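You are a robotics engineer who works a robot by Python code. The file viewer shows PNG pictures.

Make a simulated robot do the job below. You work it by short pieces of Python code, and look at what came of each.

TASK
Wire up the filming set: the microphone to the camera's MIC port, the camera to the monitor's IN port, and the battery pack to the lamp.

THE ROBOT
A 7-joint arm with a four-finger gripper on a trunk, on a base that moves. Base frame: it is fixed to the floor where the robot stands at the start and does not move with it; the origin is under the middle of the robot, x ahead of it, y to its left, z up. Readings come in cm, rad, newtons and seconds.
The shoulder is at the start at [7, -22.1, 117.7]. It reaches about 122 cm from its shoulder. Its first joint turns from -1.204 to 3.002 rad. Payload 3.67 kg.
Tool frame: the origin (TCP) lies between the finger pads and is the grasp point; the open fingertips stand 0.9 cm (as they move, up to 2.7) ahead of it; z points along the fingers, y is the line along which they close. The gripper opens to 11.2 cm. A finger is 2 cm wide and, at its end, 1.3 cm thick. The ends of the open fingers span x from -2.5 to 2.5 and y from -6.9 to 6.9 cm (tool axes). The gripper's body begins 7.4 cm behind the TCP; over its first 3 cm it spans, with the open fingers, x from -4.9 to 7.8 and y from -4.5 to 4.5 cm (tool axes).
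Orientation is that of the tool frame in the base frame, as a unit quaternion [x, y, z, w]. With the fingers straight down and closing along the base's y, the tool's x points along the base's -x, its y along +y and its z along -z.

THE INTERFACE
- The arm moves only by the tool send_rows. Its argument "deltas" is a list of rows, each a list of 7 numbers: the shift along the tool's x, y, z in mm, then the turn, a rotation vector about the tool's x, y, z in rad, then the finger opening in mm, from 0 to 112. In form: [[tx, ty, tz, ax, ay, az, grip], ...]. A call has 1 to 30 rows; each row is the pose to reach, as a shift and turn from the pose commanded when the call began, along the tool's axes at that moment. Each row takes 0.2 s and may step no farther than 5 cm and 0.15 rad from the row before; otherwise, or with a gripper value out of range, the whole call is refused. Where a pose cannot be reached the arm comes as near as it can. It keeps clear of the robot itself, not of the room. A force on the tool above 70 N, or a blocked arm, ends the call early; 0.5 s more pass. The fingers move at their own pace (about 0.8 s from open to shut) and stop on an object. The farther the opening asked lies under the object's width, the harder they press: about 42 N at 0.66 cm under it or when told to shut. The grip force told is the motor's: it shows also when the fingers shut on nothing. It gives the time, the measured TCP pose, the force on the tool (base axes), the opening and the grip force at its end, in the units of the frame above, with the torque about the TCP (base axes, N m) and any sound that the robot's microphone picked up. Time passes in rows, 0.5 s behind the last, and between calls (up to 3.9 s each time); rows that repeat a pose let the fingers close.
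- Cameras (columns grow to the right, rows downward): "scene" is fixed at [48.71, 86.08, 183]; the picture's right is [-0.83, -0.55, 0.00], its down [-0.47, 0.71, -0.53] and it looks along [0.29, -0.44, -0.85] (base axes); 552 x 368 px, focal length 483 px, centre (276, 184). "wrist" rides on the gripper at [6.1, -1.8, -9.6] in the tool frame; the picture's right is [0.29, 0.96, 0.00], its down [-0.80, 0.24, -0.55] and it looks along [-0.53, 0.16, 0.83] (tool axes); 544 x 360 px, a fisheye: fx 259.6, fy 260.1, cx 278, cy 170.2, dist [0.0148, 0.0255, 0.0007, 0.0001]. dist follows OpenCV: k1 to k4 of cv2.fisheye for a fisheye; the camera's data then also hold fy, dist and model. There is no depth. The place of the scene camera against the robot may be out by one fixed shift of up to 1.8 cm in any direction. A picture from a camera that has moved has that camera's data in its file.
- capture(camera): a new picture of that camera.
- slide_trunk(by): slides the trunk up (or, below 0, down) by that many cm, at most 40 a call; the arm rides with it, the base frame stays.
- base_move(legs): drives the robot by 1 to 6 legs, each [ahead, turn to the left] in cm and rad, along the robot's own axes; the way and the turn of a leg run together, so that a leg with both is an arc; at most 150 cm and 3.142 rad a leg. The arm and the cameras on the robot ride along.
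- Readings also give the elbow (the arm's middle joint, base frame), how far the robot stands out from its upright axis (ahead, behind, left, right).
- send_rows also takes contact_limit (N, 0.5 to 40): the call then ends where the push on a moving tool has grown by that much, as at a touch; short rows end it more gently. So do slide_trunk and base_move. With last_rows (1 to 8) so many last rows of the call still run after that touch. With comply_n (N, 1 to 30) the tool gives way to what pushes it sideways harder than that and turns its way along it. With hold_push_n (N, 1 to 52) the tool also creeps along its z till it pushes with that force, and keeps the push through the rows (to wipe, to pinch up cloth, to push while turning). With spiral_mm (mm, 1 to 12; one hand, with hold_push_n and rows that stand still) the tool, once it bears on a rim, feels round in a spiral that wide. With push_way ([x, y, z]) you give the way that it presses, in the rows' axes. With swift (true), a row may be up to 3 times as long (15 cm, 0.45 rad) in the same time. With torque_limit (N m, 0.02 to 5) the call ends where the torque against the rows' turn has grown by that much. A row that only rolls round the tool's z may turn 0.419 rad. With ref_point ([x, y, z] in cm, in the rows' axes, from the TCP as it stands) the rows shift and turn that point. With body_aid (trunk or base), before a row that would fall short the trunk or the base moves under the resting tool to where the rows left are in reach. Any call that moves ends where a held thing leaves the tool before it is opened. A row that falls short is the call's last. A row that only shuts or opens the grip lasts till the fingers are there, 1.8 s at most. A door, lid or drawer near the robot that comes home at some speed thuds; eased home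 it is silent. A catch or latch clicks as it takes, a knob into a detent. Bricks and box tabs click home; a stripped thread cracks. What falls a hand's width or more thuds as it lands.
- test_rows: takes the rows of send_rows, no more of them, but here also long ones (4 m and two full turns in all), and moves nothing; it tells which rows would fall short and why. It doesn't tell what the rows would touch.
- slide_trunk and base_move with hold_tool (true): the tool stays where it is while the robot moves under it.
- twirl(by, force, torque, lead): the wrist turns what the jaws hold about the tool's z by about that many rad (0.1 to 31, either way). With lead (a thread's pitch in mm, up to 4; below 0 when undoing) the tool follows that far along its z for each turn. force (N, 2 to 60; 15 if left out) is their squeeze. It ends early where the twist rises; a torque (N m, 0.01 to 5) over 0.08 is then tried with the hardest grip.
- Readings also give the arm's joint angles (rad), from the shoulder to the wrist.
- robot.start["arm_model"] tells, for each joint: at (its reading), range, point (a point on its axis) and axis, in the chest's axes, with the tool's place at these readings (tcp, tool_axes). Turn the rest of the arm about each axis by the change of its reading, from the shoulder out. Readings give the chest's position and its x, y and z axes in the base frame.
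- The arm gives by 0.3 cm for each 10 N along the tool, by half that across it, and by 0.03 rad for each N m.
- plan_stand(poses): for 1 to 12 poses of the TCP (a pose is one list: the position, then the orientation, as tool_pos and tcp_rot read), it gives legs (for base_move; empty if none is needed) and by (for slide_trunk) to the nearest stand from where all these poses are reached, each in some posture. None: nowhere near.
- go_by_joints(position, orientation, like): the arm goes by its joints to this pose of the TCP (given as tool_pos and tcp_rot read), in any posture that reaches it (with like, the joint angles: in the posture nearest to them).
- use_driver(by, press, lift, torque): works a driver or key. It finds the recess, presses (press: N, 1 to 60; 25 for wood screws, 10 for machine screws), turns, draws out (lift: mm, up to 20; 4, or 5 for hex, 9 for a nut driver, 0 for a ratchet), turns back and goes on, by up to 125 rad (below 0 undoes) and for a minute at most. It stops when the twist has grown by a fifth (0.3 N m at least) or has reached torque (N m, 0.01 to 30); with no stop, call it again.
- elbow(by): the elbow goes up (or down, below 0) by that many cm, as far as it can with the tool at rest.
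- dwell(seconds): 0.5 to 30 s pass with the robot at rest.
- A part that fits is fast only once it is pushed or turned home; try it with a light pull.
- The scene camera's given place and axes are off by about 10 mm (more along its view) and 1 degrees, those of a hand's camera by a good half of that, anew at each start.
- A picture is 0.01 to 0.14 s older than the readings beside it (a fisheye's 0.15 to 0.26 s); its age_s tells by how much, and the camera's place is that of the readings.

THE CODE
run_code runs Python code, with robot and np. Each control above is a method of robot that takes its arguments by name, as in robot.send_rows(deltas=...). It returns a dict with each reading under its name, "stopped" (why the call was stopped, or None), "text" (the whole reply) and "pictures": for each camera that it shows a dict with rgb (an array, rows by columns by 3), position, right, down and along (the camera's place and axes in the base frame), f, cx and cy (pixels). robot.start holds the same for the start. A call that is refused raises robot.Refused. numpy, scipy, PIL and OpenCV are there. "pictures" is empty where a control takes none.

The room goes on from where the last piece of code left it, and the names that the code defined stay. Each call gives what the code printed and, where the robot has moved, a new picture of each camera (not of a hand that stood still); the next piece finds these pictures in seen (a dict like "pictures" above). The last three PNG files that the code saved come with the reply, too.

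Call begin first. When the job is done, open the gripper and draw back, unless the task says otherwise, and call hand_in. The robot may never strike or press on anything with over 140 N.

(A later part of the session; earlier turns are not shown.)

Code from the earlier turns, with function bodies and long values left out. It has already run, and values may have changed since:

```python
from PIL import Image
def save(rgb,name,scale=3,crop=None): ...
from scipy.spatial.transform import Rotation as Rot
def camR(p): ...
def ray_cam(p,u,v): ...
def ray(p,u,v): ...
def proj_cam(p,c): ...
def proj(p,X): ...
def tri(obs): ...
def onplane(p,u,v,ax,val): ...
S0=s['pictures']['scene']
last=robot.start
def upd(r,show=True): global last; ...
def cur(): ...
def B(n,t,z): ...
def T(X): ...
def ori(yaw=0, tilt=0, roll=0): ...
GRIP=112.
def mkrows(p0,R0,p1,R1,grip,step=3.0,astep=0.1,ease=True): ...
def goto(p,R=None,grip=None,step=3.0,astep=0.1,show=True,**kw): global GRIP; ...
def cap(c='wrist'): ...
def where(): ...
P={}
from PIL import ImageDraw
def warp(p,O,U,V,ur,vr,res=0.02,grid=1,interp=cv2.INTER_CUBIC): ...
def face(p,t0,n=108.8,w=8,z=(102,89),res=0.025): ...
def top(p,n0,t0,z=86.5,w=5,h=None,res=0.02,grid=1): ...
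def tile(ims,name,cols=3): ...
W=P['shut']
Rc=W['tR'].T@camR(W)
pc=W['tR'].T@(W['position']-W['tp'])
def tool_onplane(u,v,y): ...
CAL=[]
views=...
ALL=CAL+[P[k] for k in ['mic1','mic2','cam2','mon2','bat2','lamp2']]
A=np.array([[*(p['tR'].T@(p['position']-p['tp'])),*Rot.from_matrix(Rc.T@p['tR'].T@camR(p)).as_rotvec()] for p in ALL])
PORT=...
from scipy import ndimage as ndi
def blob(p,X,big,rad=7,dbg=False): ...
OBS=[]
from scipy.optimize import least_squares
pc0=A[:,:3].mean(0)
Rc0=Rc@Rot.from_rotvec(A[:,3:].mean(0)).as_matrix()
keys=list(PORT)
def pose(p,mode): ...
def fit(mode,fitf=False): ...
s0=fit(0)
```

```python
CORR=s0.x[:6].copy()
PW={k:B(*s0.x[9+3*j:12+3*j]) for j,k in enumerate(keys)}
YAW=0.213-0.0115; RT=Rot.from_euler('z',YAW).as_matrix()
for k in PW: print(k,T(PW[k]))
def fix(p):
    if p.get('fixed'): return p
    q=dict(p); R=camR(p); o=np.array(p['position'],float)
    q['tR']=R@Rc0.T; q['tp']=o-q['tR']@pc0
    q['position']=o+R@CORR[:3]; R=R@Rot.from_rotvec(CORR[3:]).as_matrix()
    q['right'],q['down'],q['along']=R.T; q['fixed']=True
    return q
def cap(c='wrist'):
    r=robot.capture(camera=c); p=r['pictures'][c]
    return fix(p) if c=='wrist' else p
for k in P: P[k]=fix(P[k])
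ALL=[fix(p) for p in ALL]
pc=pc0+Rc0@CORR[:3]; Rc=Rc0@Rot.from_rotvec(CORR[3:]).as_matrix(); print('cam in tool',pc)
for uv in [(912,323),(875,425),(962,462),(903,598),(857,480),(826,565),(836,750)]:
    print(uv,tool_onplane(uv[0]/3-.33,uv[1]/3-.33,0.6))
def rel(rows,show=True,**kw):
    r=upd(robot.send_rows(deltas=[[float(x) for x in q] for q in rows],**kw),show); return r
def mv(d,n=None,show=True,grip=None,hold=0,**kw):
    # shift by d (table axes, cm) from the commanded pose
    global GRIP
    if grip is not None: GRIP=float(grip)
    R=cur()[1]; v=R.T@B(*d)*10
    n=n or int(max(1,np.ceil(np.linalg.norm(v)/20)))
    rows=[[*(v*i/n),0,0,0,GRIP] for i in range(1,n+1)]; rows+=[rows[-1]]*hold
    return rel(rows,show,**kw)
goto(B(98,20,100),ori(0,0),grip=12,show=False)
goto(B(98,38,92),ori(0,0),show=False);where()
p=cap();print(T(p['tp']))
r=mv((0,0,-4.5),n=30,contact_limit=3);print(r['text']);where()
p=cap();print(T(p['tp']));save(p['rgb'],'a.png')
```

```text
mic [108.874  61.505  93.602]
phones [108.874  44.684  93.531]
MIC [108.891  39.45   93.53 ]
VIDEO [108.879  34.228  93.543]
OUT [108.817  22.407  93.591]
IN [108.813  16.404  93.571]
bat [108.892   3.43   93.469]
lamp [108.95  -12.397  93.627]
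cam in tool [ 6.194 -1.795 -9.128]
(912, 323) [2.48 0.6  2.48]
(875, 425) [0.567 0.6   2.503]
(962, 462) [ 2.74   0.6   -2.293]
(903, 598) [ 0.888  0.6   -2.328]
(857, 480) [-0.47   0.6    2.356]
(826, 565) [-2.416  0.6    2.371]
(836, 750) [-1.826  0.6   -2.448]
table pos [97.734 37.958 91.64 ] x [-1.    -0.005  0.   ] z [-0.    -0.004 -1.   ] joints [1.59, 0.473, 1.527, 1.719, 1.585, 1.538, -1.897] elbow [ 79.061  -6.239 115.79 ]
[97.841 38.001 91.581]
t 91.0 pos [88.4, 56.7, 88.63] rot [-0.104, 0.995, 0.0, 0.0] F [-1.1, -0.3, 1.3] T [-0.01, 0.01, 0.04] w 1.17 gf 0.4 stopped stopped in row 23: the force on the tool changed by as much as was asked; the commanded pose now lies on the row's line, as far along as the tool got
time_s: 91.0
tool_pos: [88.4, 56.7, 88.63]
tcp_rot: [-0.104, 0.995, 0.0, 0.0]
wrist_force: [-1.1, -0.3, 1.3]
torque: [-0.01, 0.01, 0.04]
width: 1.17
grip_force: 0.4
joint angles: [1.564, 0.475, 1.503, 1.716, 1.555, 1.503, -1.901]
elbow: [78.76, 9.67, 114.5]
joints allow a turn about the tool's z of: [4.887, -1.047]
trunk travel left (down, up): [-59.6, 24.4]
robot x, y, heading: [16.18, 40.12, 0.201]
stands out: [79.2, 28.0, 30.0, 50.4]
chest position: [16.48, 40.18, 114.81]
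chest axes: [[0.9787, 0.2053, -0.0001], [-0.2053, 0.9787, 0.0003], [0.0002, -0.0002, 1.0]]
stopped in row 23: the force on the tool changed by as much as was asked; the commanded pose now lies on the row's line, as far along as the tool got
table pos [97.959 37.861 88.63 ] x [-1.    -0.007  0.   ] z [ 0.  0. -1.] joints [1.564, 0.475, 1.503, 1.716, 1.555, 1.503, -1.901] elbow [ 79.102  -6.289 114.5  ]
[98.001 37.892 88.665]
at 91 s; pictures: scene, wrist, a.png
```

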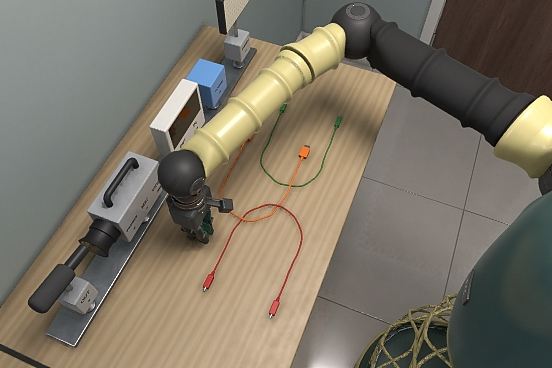

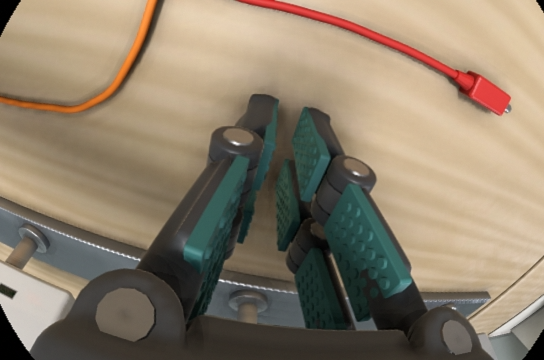

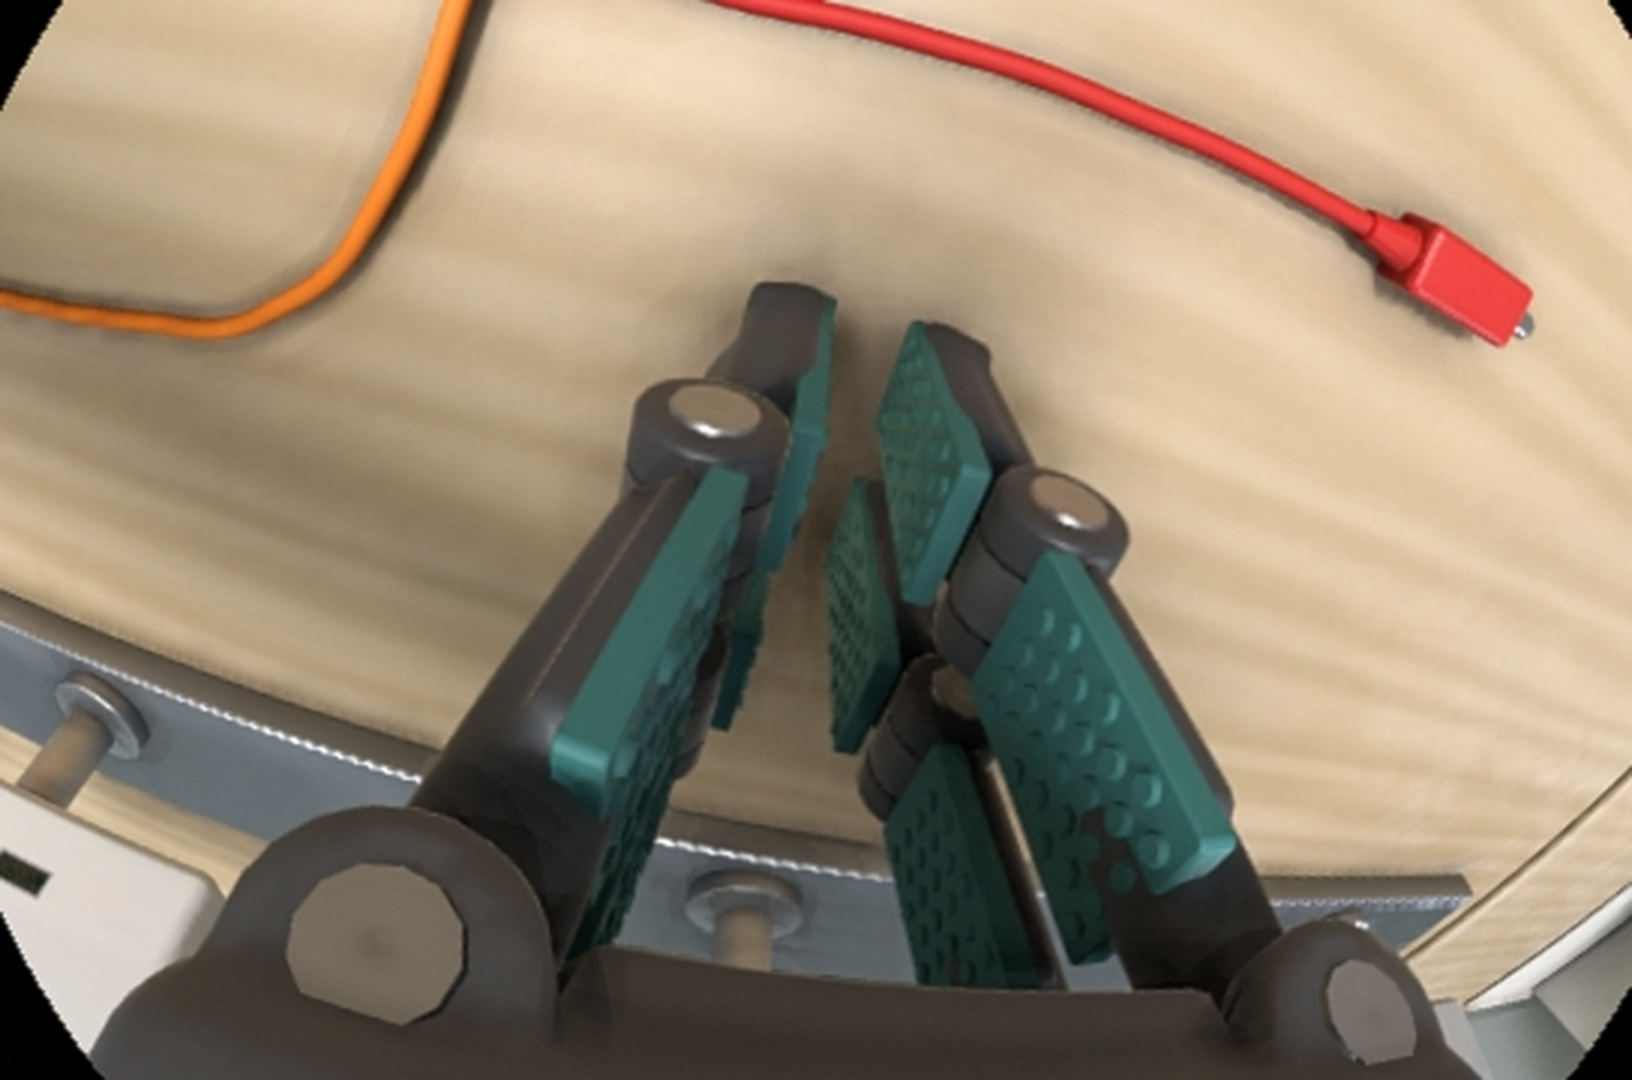

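```python
mv((0,0,10),show=False)
def onN(p,u,v,n):
    o,d=ray(p,u,v);o=T(o);d=T(d);return o+d*(n-o[0])/d[0]
for nm,uv in [('monOUT',(553,446)),('mon top L',(492,395)),('mon top R',(593,253)),('cam top',(353,672)),('lampport',(738,150)),('lamp panel bl',(680,97)),('mic',(268,901))]:
    print(nm,onN(S0,uv[0]/3,uv[1]/3,108.85))
# mic capsule from two wrist views
X,e=tri([(P['mic1'],575/3,783/3),(P['mon2'],1487/3,900/3)]);print('mic tail',T(X),e)
X,e=tri([(S0,680/3,97/3),(ALL[2],1140-1088,262)]);print('lamp panel corner',T(X),e)
ims=[face(ALL[2],-12,108.85,w=12,z=(125,90),res=0.05),face(P['mic1'],61,108.85,w=12,z=(110,90),res=0.05),face(ALL[10],20,108.85,w=12,z=(112,90),res=0.05)]
tile(ims,'a.png')
save(ALL[2]['rgb'],'b.png',8,(0,170,140,340))
```

```text
monOUT [108.85   22.185  93.819]
mon top L [108.85   26.899 105.627]
mon top R [108.85   12.174 104.918]
cam top [108.85   46.848 100.809]
lampport [108.85  -12.349  93.89 ]
lamp panel bl [108.85   -3.117 107.065]
mic [108.85   60.443  93.815]
mic tail [111.412  54.816 101.648] [array([-0.086,  0.237]), array([ 0.043, -0.188])]
lamp panel corner [111.309  -5.816 104.071] [array([-3.404,  0.179]), array([-4.652, -1.808])]
at 92 s; pictures: scene, wrist, a.png, b.png
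```

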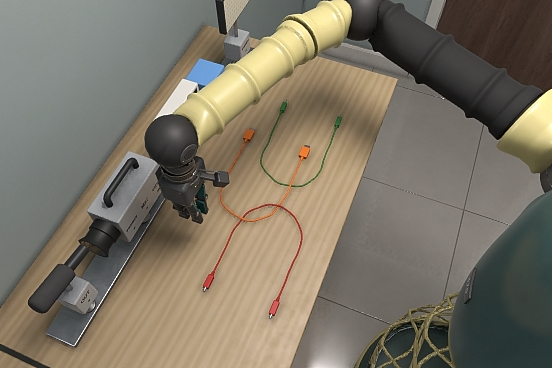

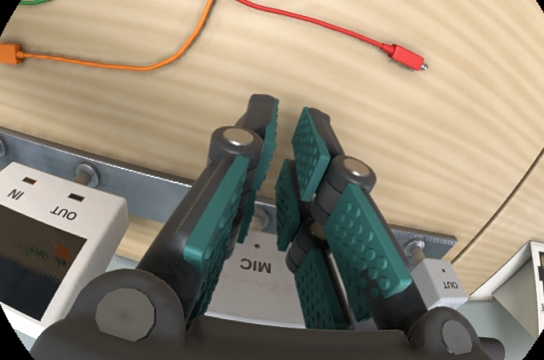

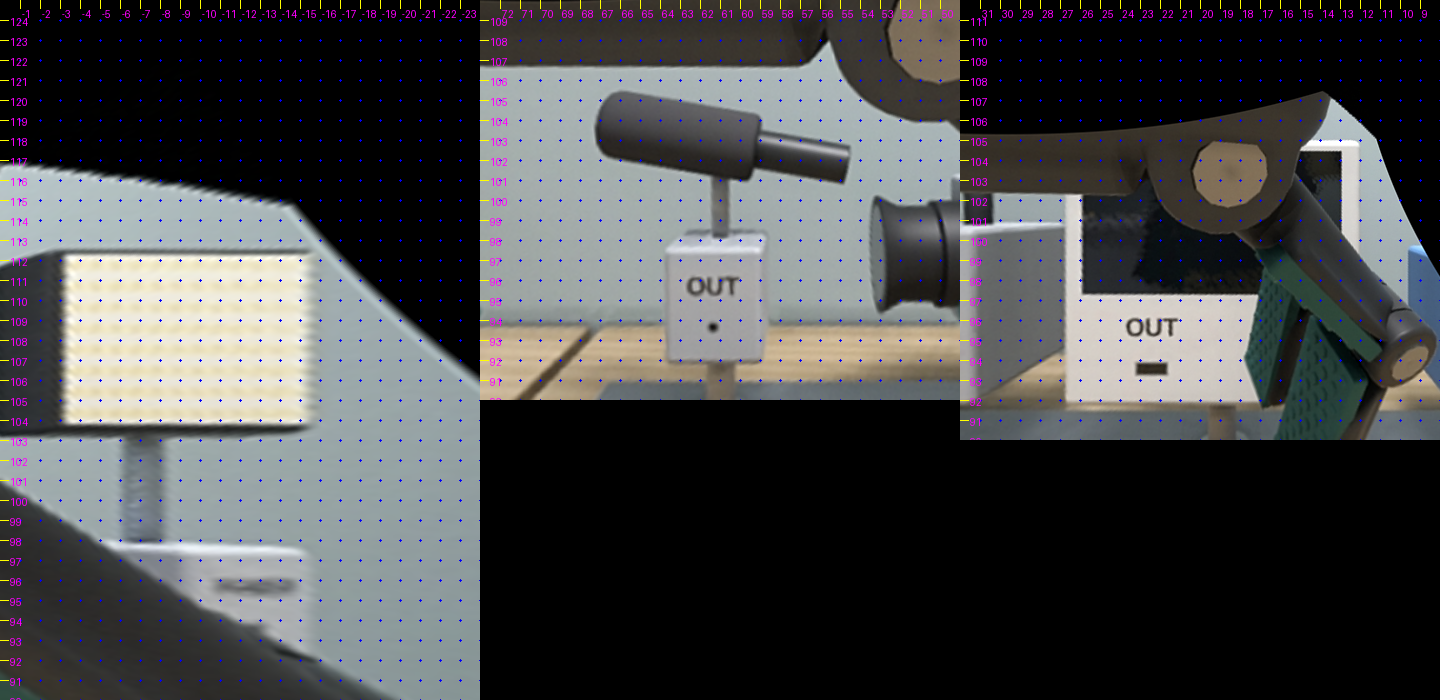

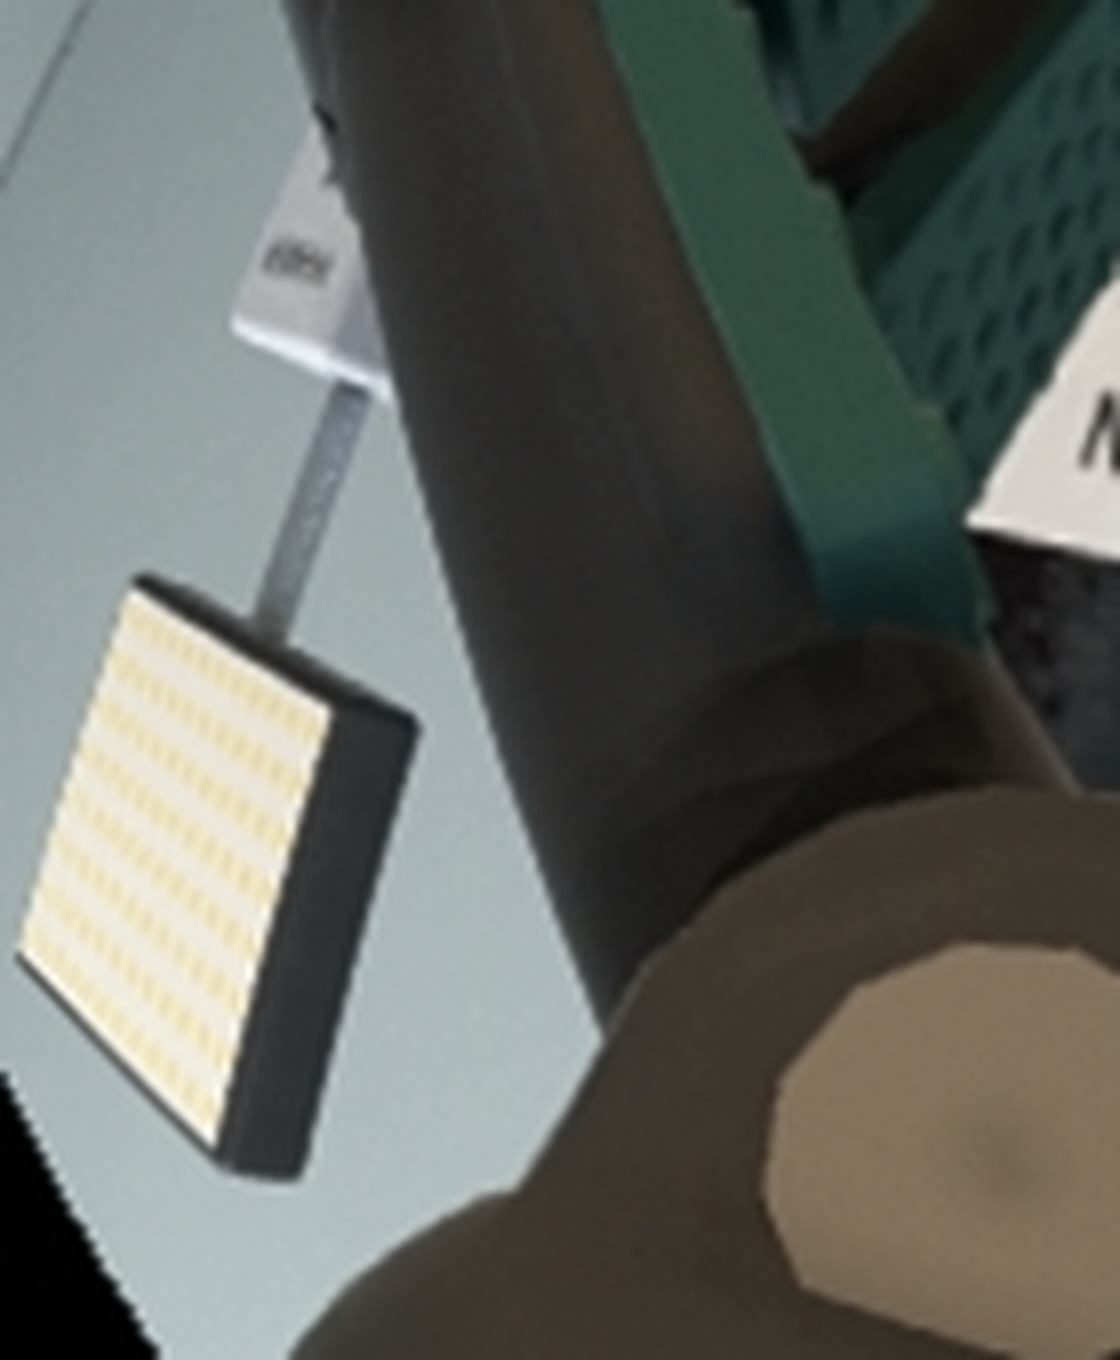

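```python
ZT=86.1
def tipref(R,tipx=-2.5,tipz=2.55): return R@np.array([tipx,0,tipz])
def grasp_pose(shoulder,yaw,tilt,ahead=1.5,clear=0.0):
    # shoulder: (n,t) of the middle of the plug body's front face; yaw: where it points (deg)
    R=ori(yaw,tilt); f=B(np.cos(np.radians(yaw)),np.sin(np.radians(yaw)),0)
    p=B(shoulder[0],shoulder[1],0)-f*ahead-tipref(R); 
    p[2]=ZT+clear-tipref(R,2.5)[2]
    return p,R
goto(B(92,20,102),ori(-45,0),grip=30,show=False)
p,R=grasp_pose((94.4,-5),-88,5,clear=4)
goto(p+[0,0,4],R,show=False);goto(p,R,show=False);mv((0,0,0),show=False);where()
q=cap();P['g1']=q
tile([top(q,94.3,-3.5,z=ZT+1.2,w=4,h=2.5,res=0.0125,grid=0.5),top(P['gfar1'],94.3,-3.5,z=ZT+1.2,w=4,h=2.5,res=0.0125,grid=0.5),top(P['ofar1'],94.3,-3.5,z=ZT+1.2,w=4,h=2.5,res=0.0125,grid=0.5),top(P['lamp2'],94.3,-3.5,z=ZT+1.2,w=4,h=2.5,res=0.0125,grid=0.5)],'a.png',2)
```

```text
table pos [94.224 -0.61  93.07 ] x [-0.038  0.996 -0.083] z [-0.003 -0.083 -0.997] joints [1.653, 1.1, 1.449, 1.899, 1.532, 1.574, -0.805] elbow [ 58.545 -30.627 117.78 ]
at 98 s; pictures: scene, wrist, a.png
```

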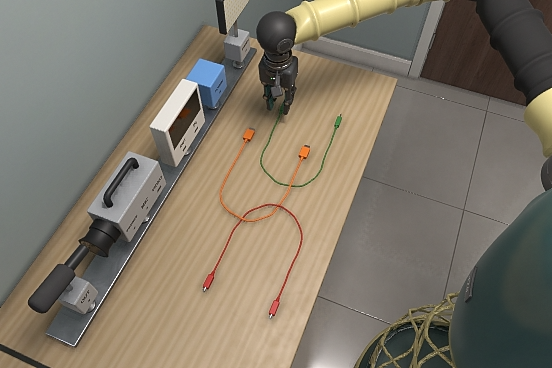

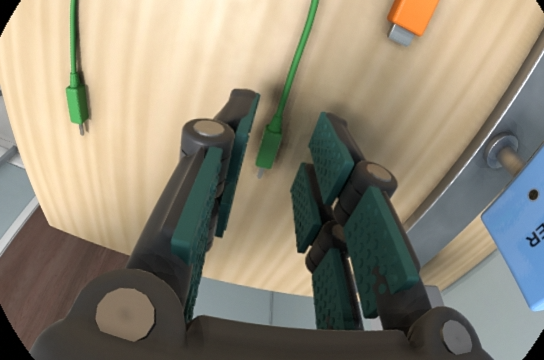

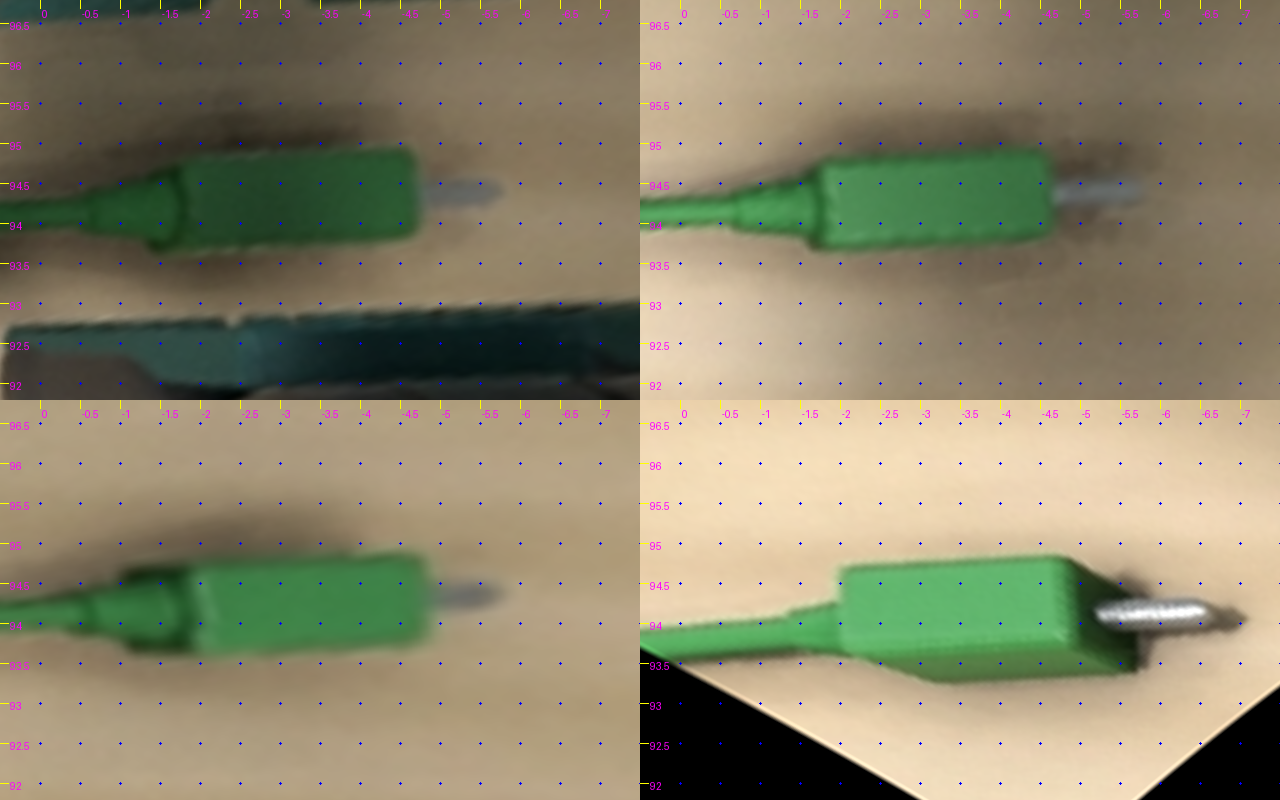

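```python
def tp_now():
    q=cap(); return q['tp'],q['tR'],q
def settle(p,R,n=2,tol=0.03):
    # correct the remaining error with the camera's pose
    for _ in range(n):
        a,Ra,q=tp_now()
        d=Ra.T@(p-a)*10; rv=Rot.from_matrix(Ra.T@R).as_rotvec()
        if np.linalg.norm(d)<tol*10 and np.linalg.norm(rv)<0.003: return q
        rel([[*d,*rv,GRIP]]*2,False)
    return cap()
def descend(shoulder,yaw,tilt=5,ahead=1.5,opening=26):
    p,R=grasp_pose(shoulder,yaw,tilt,ahead,clear=2.0)
    goto(p,R,grip=opening,show=False,step=2); mv((0,0,0),show=False)
    q=settle(p,R); print('hover err',T(q['tp']-p))
    r=mv((0,0,-1.5),n=4,contact_limit=4,show=False)
    if not r['stopped']: r=mv((0,0,-1.0),n=14,contact_limit=2.5)
    q=cap(); print(r['stopped'],'lowest tip z',(q['tp']+tipref(q['tR'],2.5))[2],'err',T(q['tp']-p))
    return q
q=descend((94.37,-4.72),-87.3)
save(q['rgb'],'a.png',5,(180,60,380,260))
```

```text
hover err [ 0.025  0.089 -0.06 ]
t 103.8 pos [92.41, 18.42, 88.93] rot [0.614, 0.788, -0.026, 0.032] F [0.8, 0.2, 0.8] T [0.07, 0.01, 0.0] w 2.58 gf 0.1 stopped stopped in row 7: the force on the tool changed by as much as was asked; the commanded pose now lies on the row's line, as far along as the tool got
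stopped in row 7: the force on the tool changed by as much as was asked; the commanded pose now lies on the row's line, as far along as the tool got lowest tip z 86.14107486591242 err [ 0.008  0.196 -1.974]
at 104 s; pictures: scene, wrist, a.png
```

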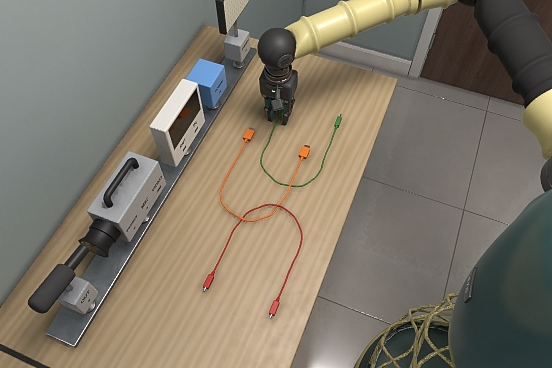

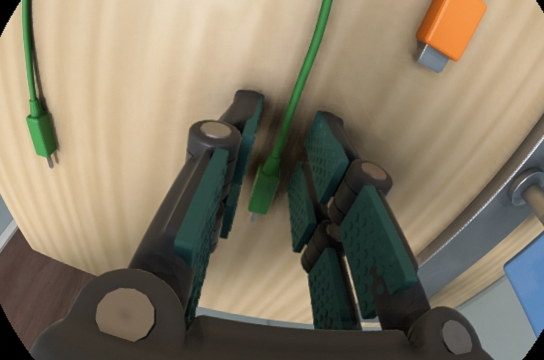

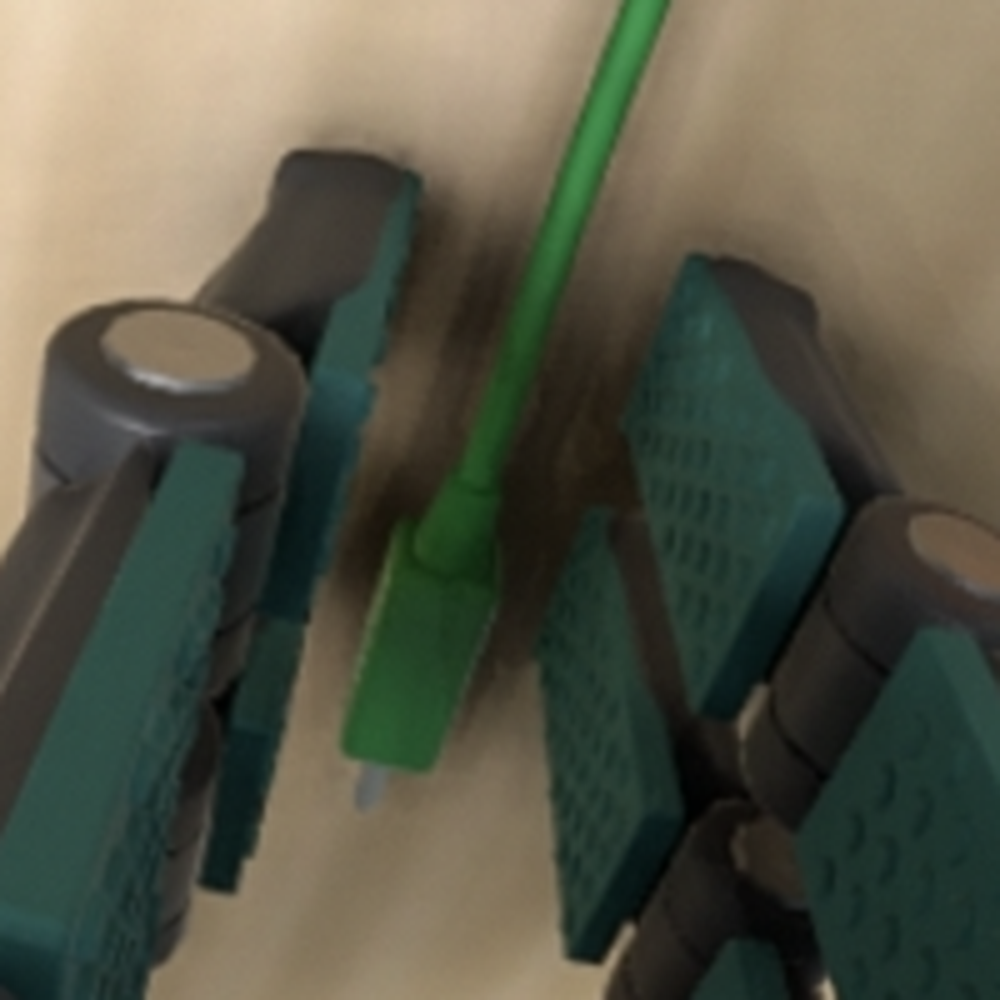

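```python
DIM={'g':dict(L=3.0,W=1.2,H=1.2,pin=1.55,pw=0.35,ph=0.35),'r':dict(L=3.0,W=1.3,H=1.3,pin=1.1,pw=0.55,ph=0.55),'o':dict(L=3.1,W=2.2,H=1.1,pin=1.05,pw=1.4,ph=0.45)}
def boxedges(x0,x1,w,h):
    c=np.array([[x,y*w/2,z*h/2] for x in(x0,x1) for y in(-1,1) for z in(-1,1)])
    return [(c[i],c[j]) for i in range(8) for j in range(i+1,8) if bin(i^j).count('1')==1]
def view(q,center,half=40,scale=10,plug=None,marks=(),gain=1.0):
    # crop round a base point; plug=(kind,shoulder position,R) with x along the pin, z up
    c=np.round(proj(q,center)).astype(int); x0,y0=c[0]-half,c[1]-half
    a=np.clip(np.asarray(q['rgb']).astype(float)*gain,0,255).astype(np.uint8)
    im=Image.fromarray(a).crop((x0,y0,x0+2*half,y0+2*half)).resize((2*half*scale,)*2,Image.BICUBIC)
    d=ImageDraw.Draw(im); f=lambda X:tuple((proj(q,X)-[x0,y0]+0.5)*scale)
    if plug:
        k,o,R=plug;D=DIM[k]
        for a,b in boxedges(-D['L'],0,D['W'],D['H']): d.line([f(o+R@a),f(o+R@b)],fill=(255,255,0))
        for a,b in boxedges(0,D['pin'],D['pw'],D['ph']): d.line([f(o+R@a),f(o+R@b)],fill=(0,255,255))
    for X in marks:
        u,v=f(X); d.line([(u-9,v),(u+9,v)],fill=(255,0,255));d.line([(u,v-9),(u,v+9)],fill=(255,0,255))
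    return im.rotate(180)
def plugR(yaw): return Rot.from_euler('z',YAW+np.radians(yaw)).as_matrix()
def close(w=0):
    r=mv((0,0,0),grip=w,n=1,hold=3); return r
mv((0,-0.15,0.03),hold=1,show=False)
q0=cap()
close(4)
q=cap(); o=B(94.37,-4.72,ZT+0.6); Rp=plugR(-87.3)
HOLD=('g',q['tR'].T@(o-q['tp']),q['tR'].T@Rp); print(HOLD)
tile([view(q0,o,plug=('g',o,Rp),gain=1.5),view(q,o,plug=('g',o,Rp),gain=1.5)],'a.png')
```

```text
t 106.4 pos [92.26, 18.32, 88.91] rot [0.615, 0.788, -0.024, 0.031] F [0.8, 0.5, 0.0] T [0.0, 0.0, 0.03] w 1.21 gf 27.0 stopped None
('g', array([-4.004,  0.153,  2.515]), array([[-0.997,  0.002, -0.077],
       [ 0.002,  1.   , -0.001],
       [ 0.077, -0.001, -0.997]]))
at 106 s; pictures: scene, wrist, a.png
```

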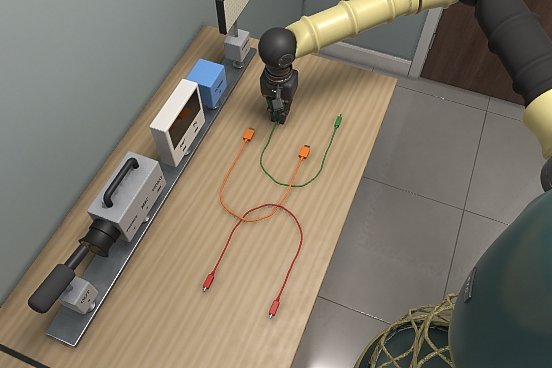

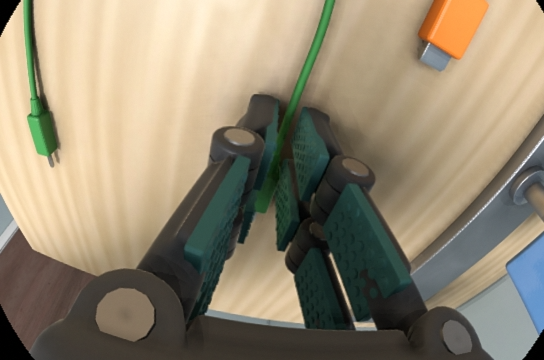

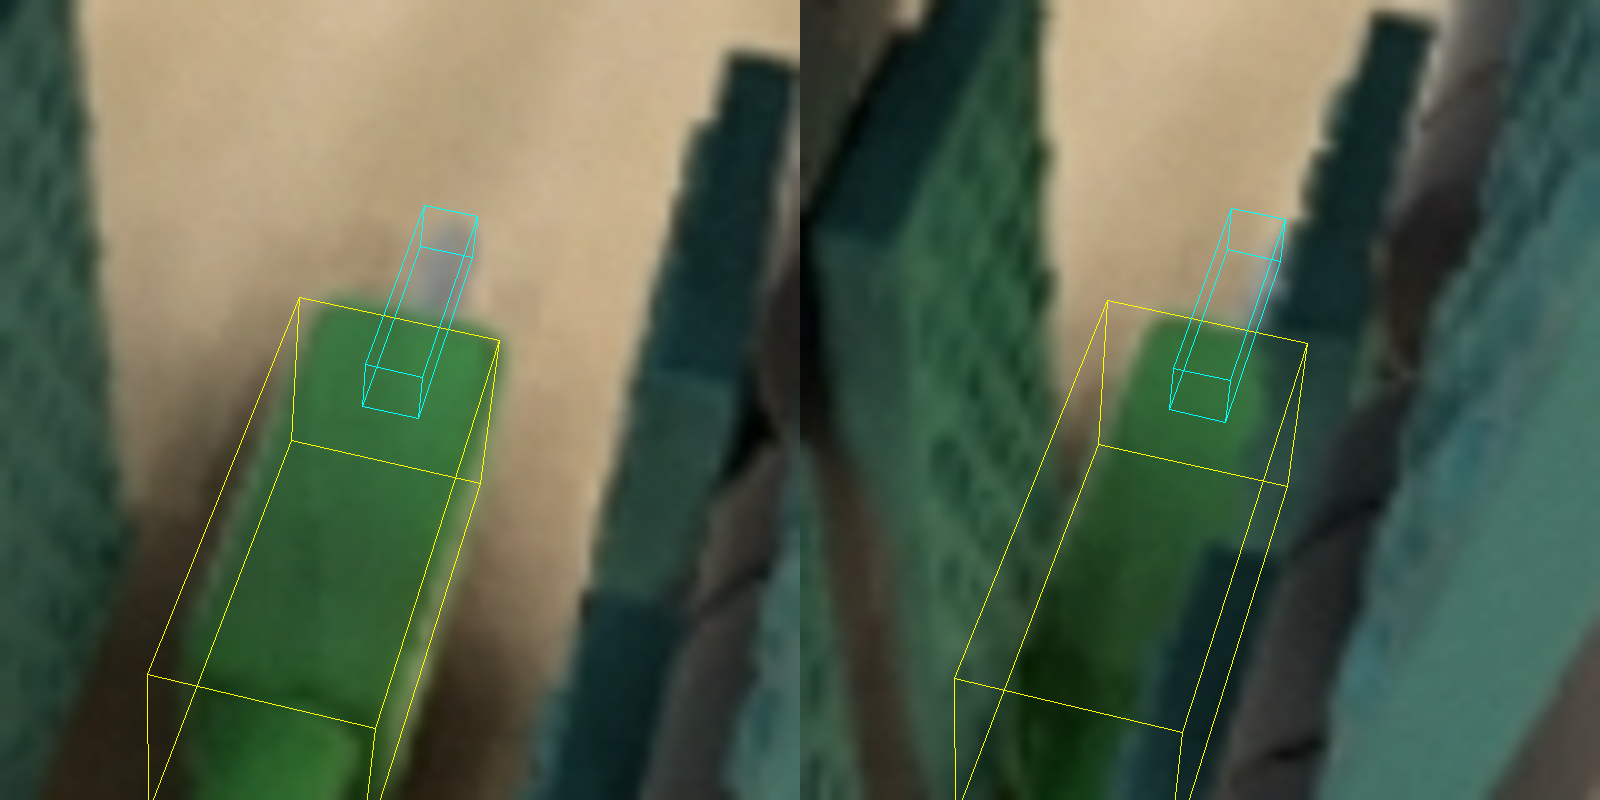

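```python
close(0)
HOLD[1][1]=0.0
def held(q): return (HOLD[0],q['tp']+q['tR']@HOLD[1],q['tR']@HOLD[2])
def hv(q,marks=(),**kw):
    h=held(q); return view(q,h[1],plug=h,marks=marks,gain=1.4,**kw)
qa=cap()
mv((0,0,8),n=8,hold=1)
qb=cap()
tile([hv(qa),hv(qb)],'a.png')
goto(B(93,6,106),ori(-50,5),step=1.5,astep=0.06)
goto(B(92,18,112),ori(0,5),step=1.5,astep=0.06);where()
save(cap('scene')['rgb'],'b.png')
```

```text
t 107.4 pos [92.26, 18.32, 88.9] rot [0.615, 0.788, -0.024, 0.031] F [1.0, -0.3, 0.0] T [-0.02, 0.01, 0.0] w 1.21 gf 27.2 stopped None
t 109.4 pos [92.2, 18.31, 96.89] rot [0.615, 0.788, -0.024, 0.031] F [-0.6, 0.3, 0.4] T [-0.02, -0.01, 0.01] w 1.21 gf 27.3 stopped None
t 112.1 pos [89.97, 24.42, 106.08] rot [0.327, 0.944, -0.013, 0.042] F [0.8, 0.4, -0.4] T [0.01, -0.01, 0.01] w 1.21 gf 26.7 stopped None
t 115.5 pos [86.4, 36.25, 111.9] rot [-0.098, 0.994, 0.003, 0.043] F [-0.4, 0.5, -0.9] T [0.02, -0.02, 0.01] w 1.21 gf 26.9 stopped None
table pos [ 91.907  18.225 111.9  ] x [-0.996  0.005 -0.086] z [ 0.086 -0.003 -0.996] joints [1.822, 0.86, 1.627, 1.965, 1.74, 1.7, -2.012] elbow [ 67.041 -22.962 125.36 ]
at 116 s; pictures: scene, wrist, a.png, b.png
```

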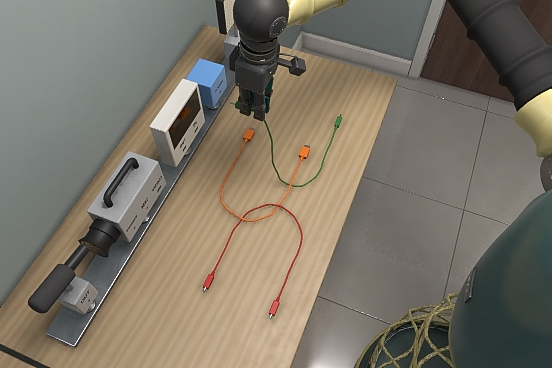

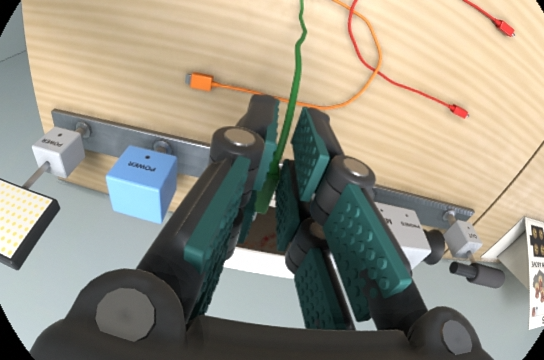

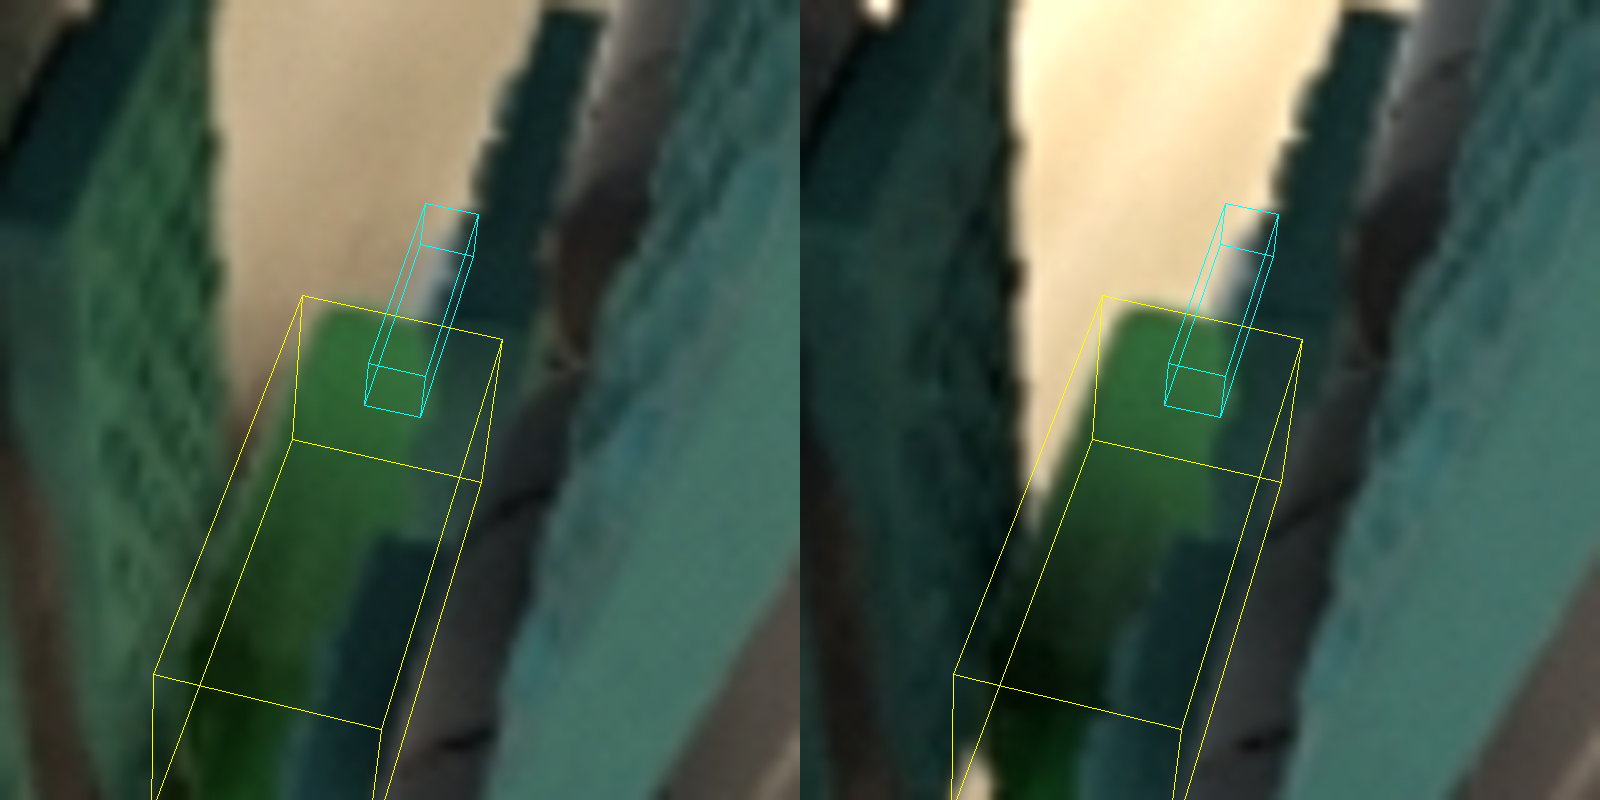

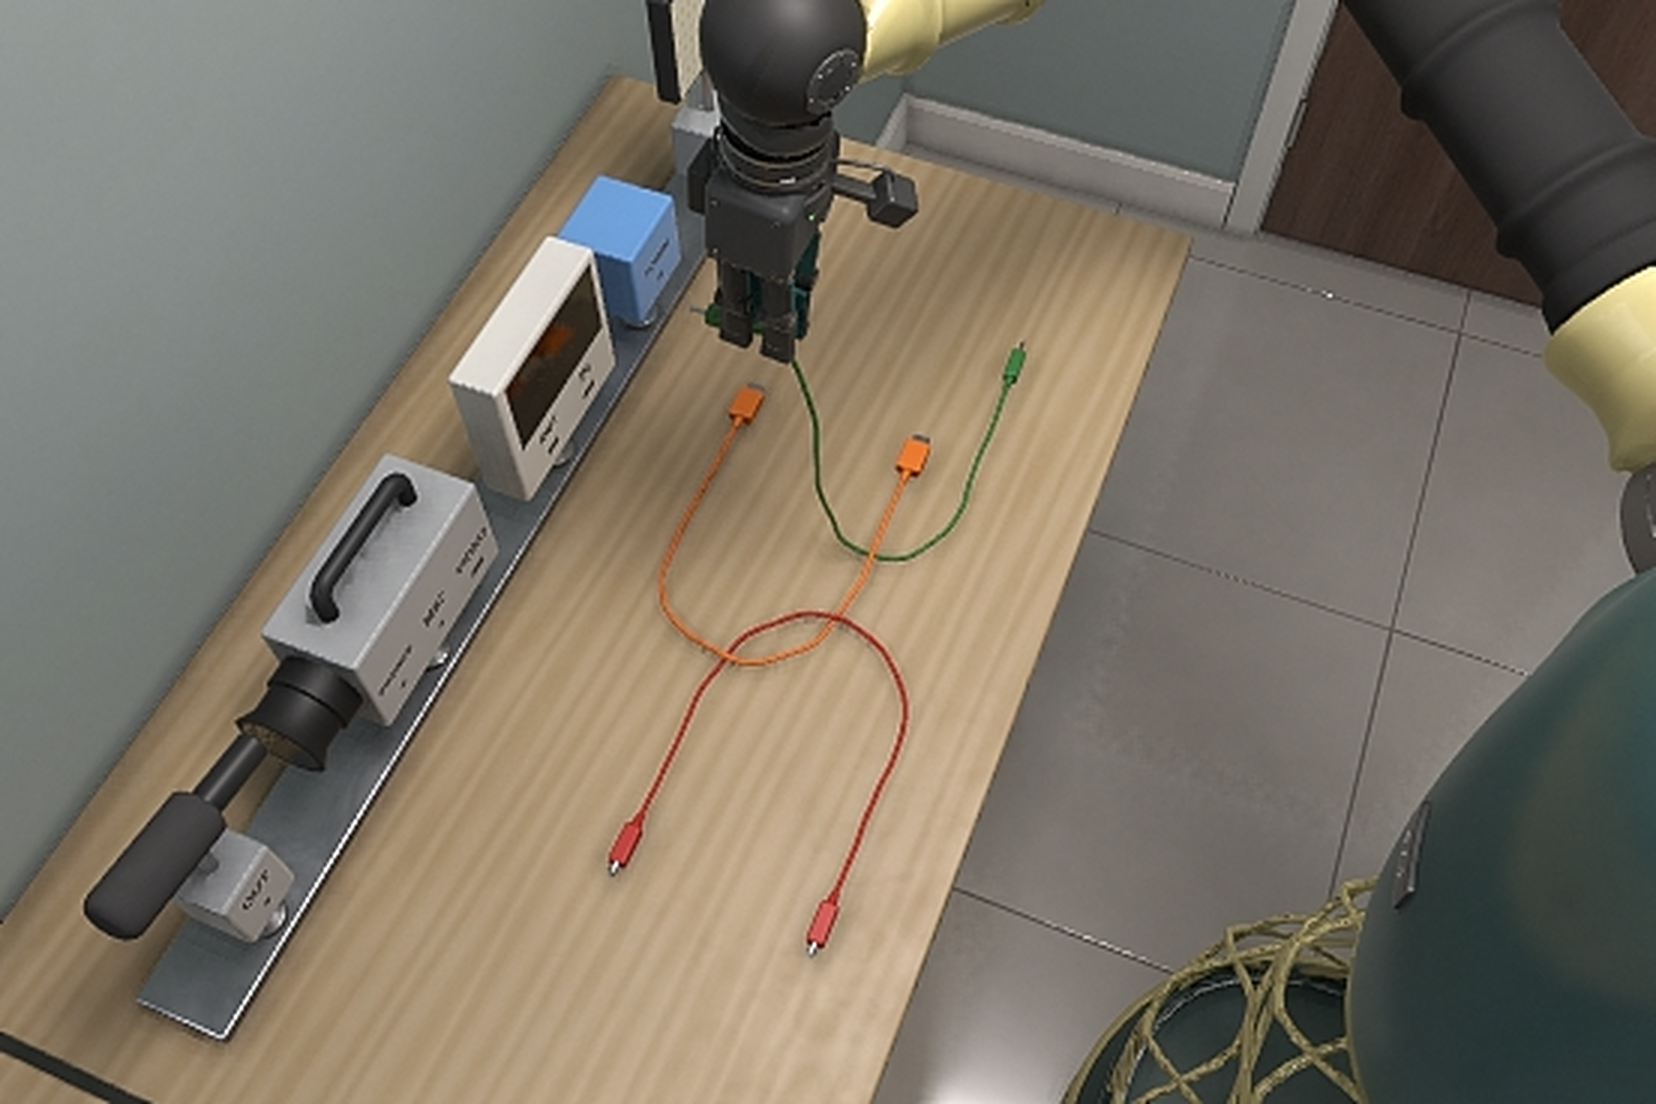

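```python
def sc(crop=(150,60,400,340),s=2.5):
    im=Image.fromarray(cap('scene')['rgb']).crop(crop); return im.resize((int(im.width*s),int(im.height*s)),Image.LANCZOS)
ims=[]
for n,t,z in [(96,18,118),(98,18,124),(100,18,129)]:
    goto(B(n,t,z),ori(0,5),step=1.0,show=False); ims.append(sc())
where();tile(ims,'a.png')
```

```text
table pos [100.001  17.878 128.91 ] x [-0.996 -0.001 -0.088] z [ 0.088 -0.003 -0.996] joints [2.114, 0.7, 1.485, 1.581, 1.922, 1.778, -2.236] elbow [ 67.551 -16.667 137.37 ]
at 121 s; pictures: scene, wrist, a.png
```

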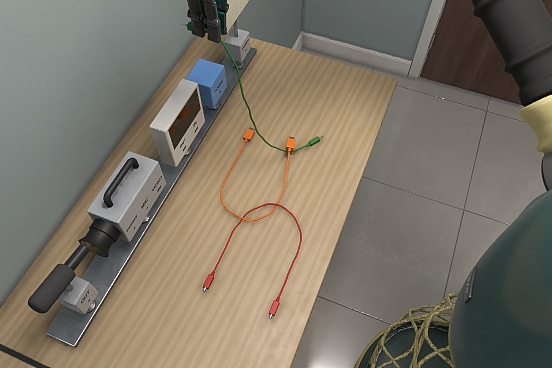

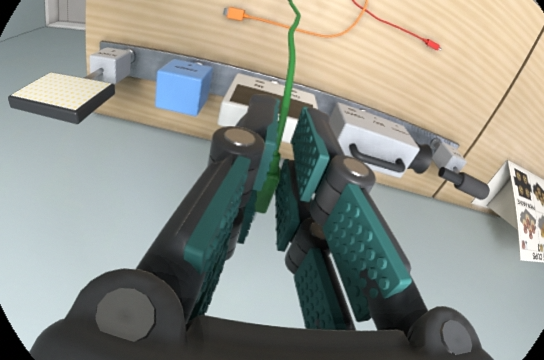

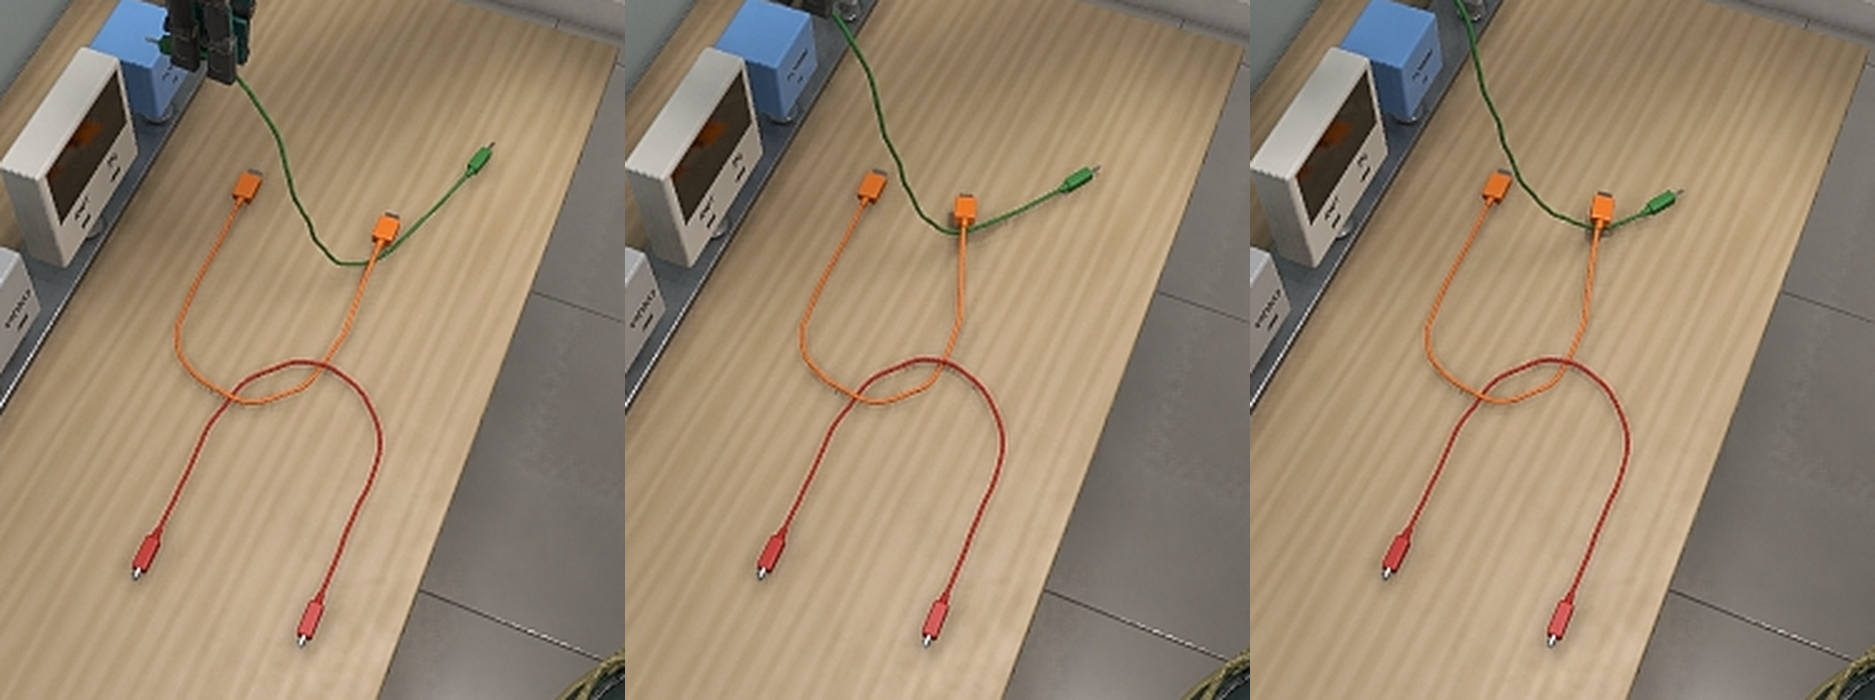

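```python
ims=[]
for n,t,z in [(97,6,129),(95,-3,129),(94,-5,133)]:
    goto(B(n,t,z),ori(0,5),step=1.0,show=False); ims.append(sc((200,60,400,260),3))
where();tile(ims,'a.png')
```

```text
table pos [ 93.86   -5.139 132.77 ] x [-0.997 -0.001 -0.083] z [ 0.083  0.008 -0.997] joints [2.33, 1.012, 1.312, 1.604, 1.939, 1.874, -2.534] elbow [ 54.401 -28.229 135.86 ]
at 129 s; pictures: scene, wrist, a.png
```

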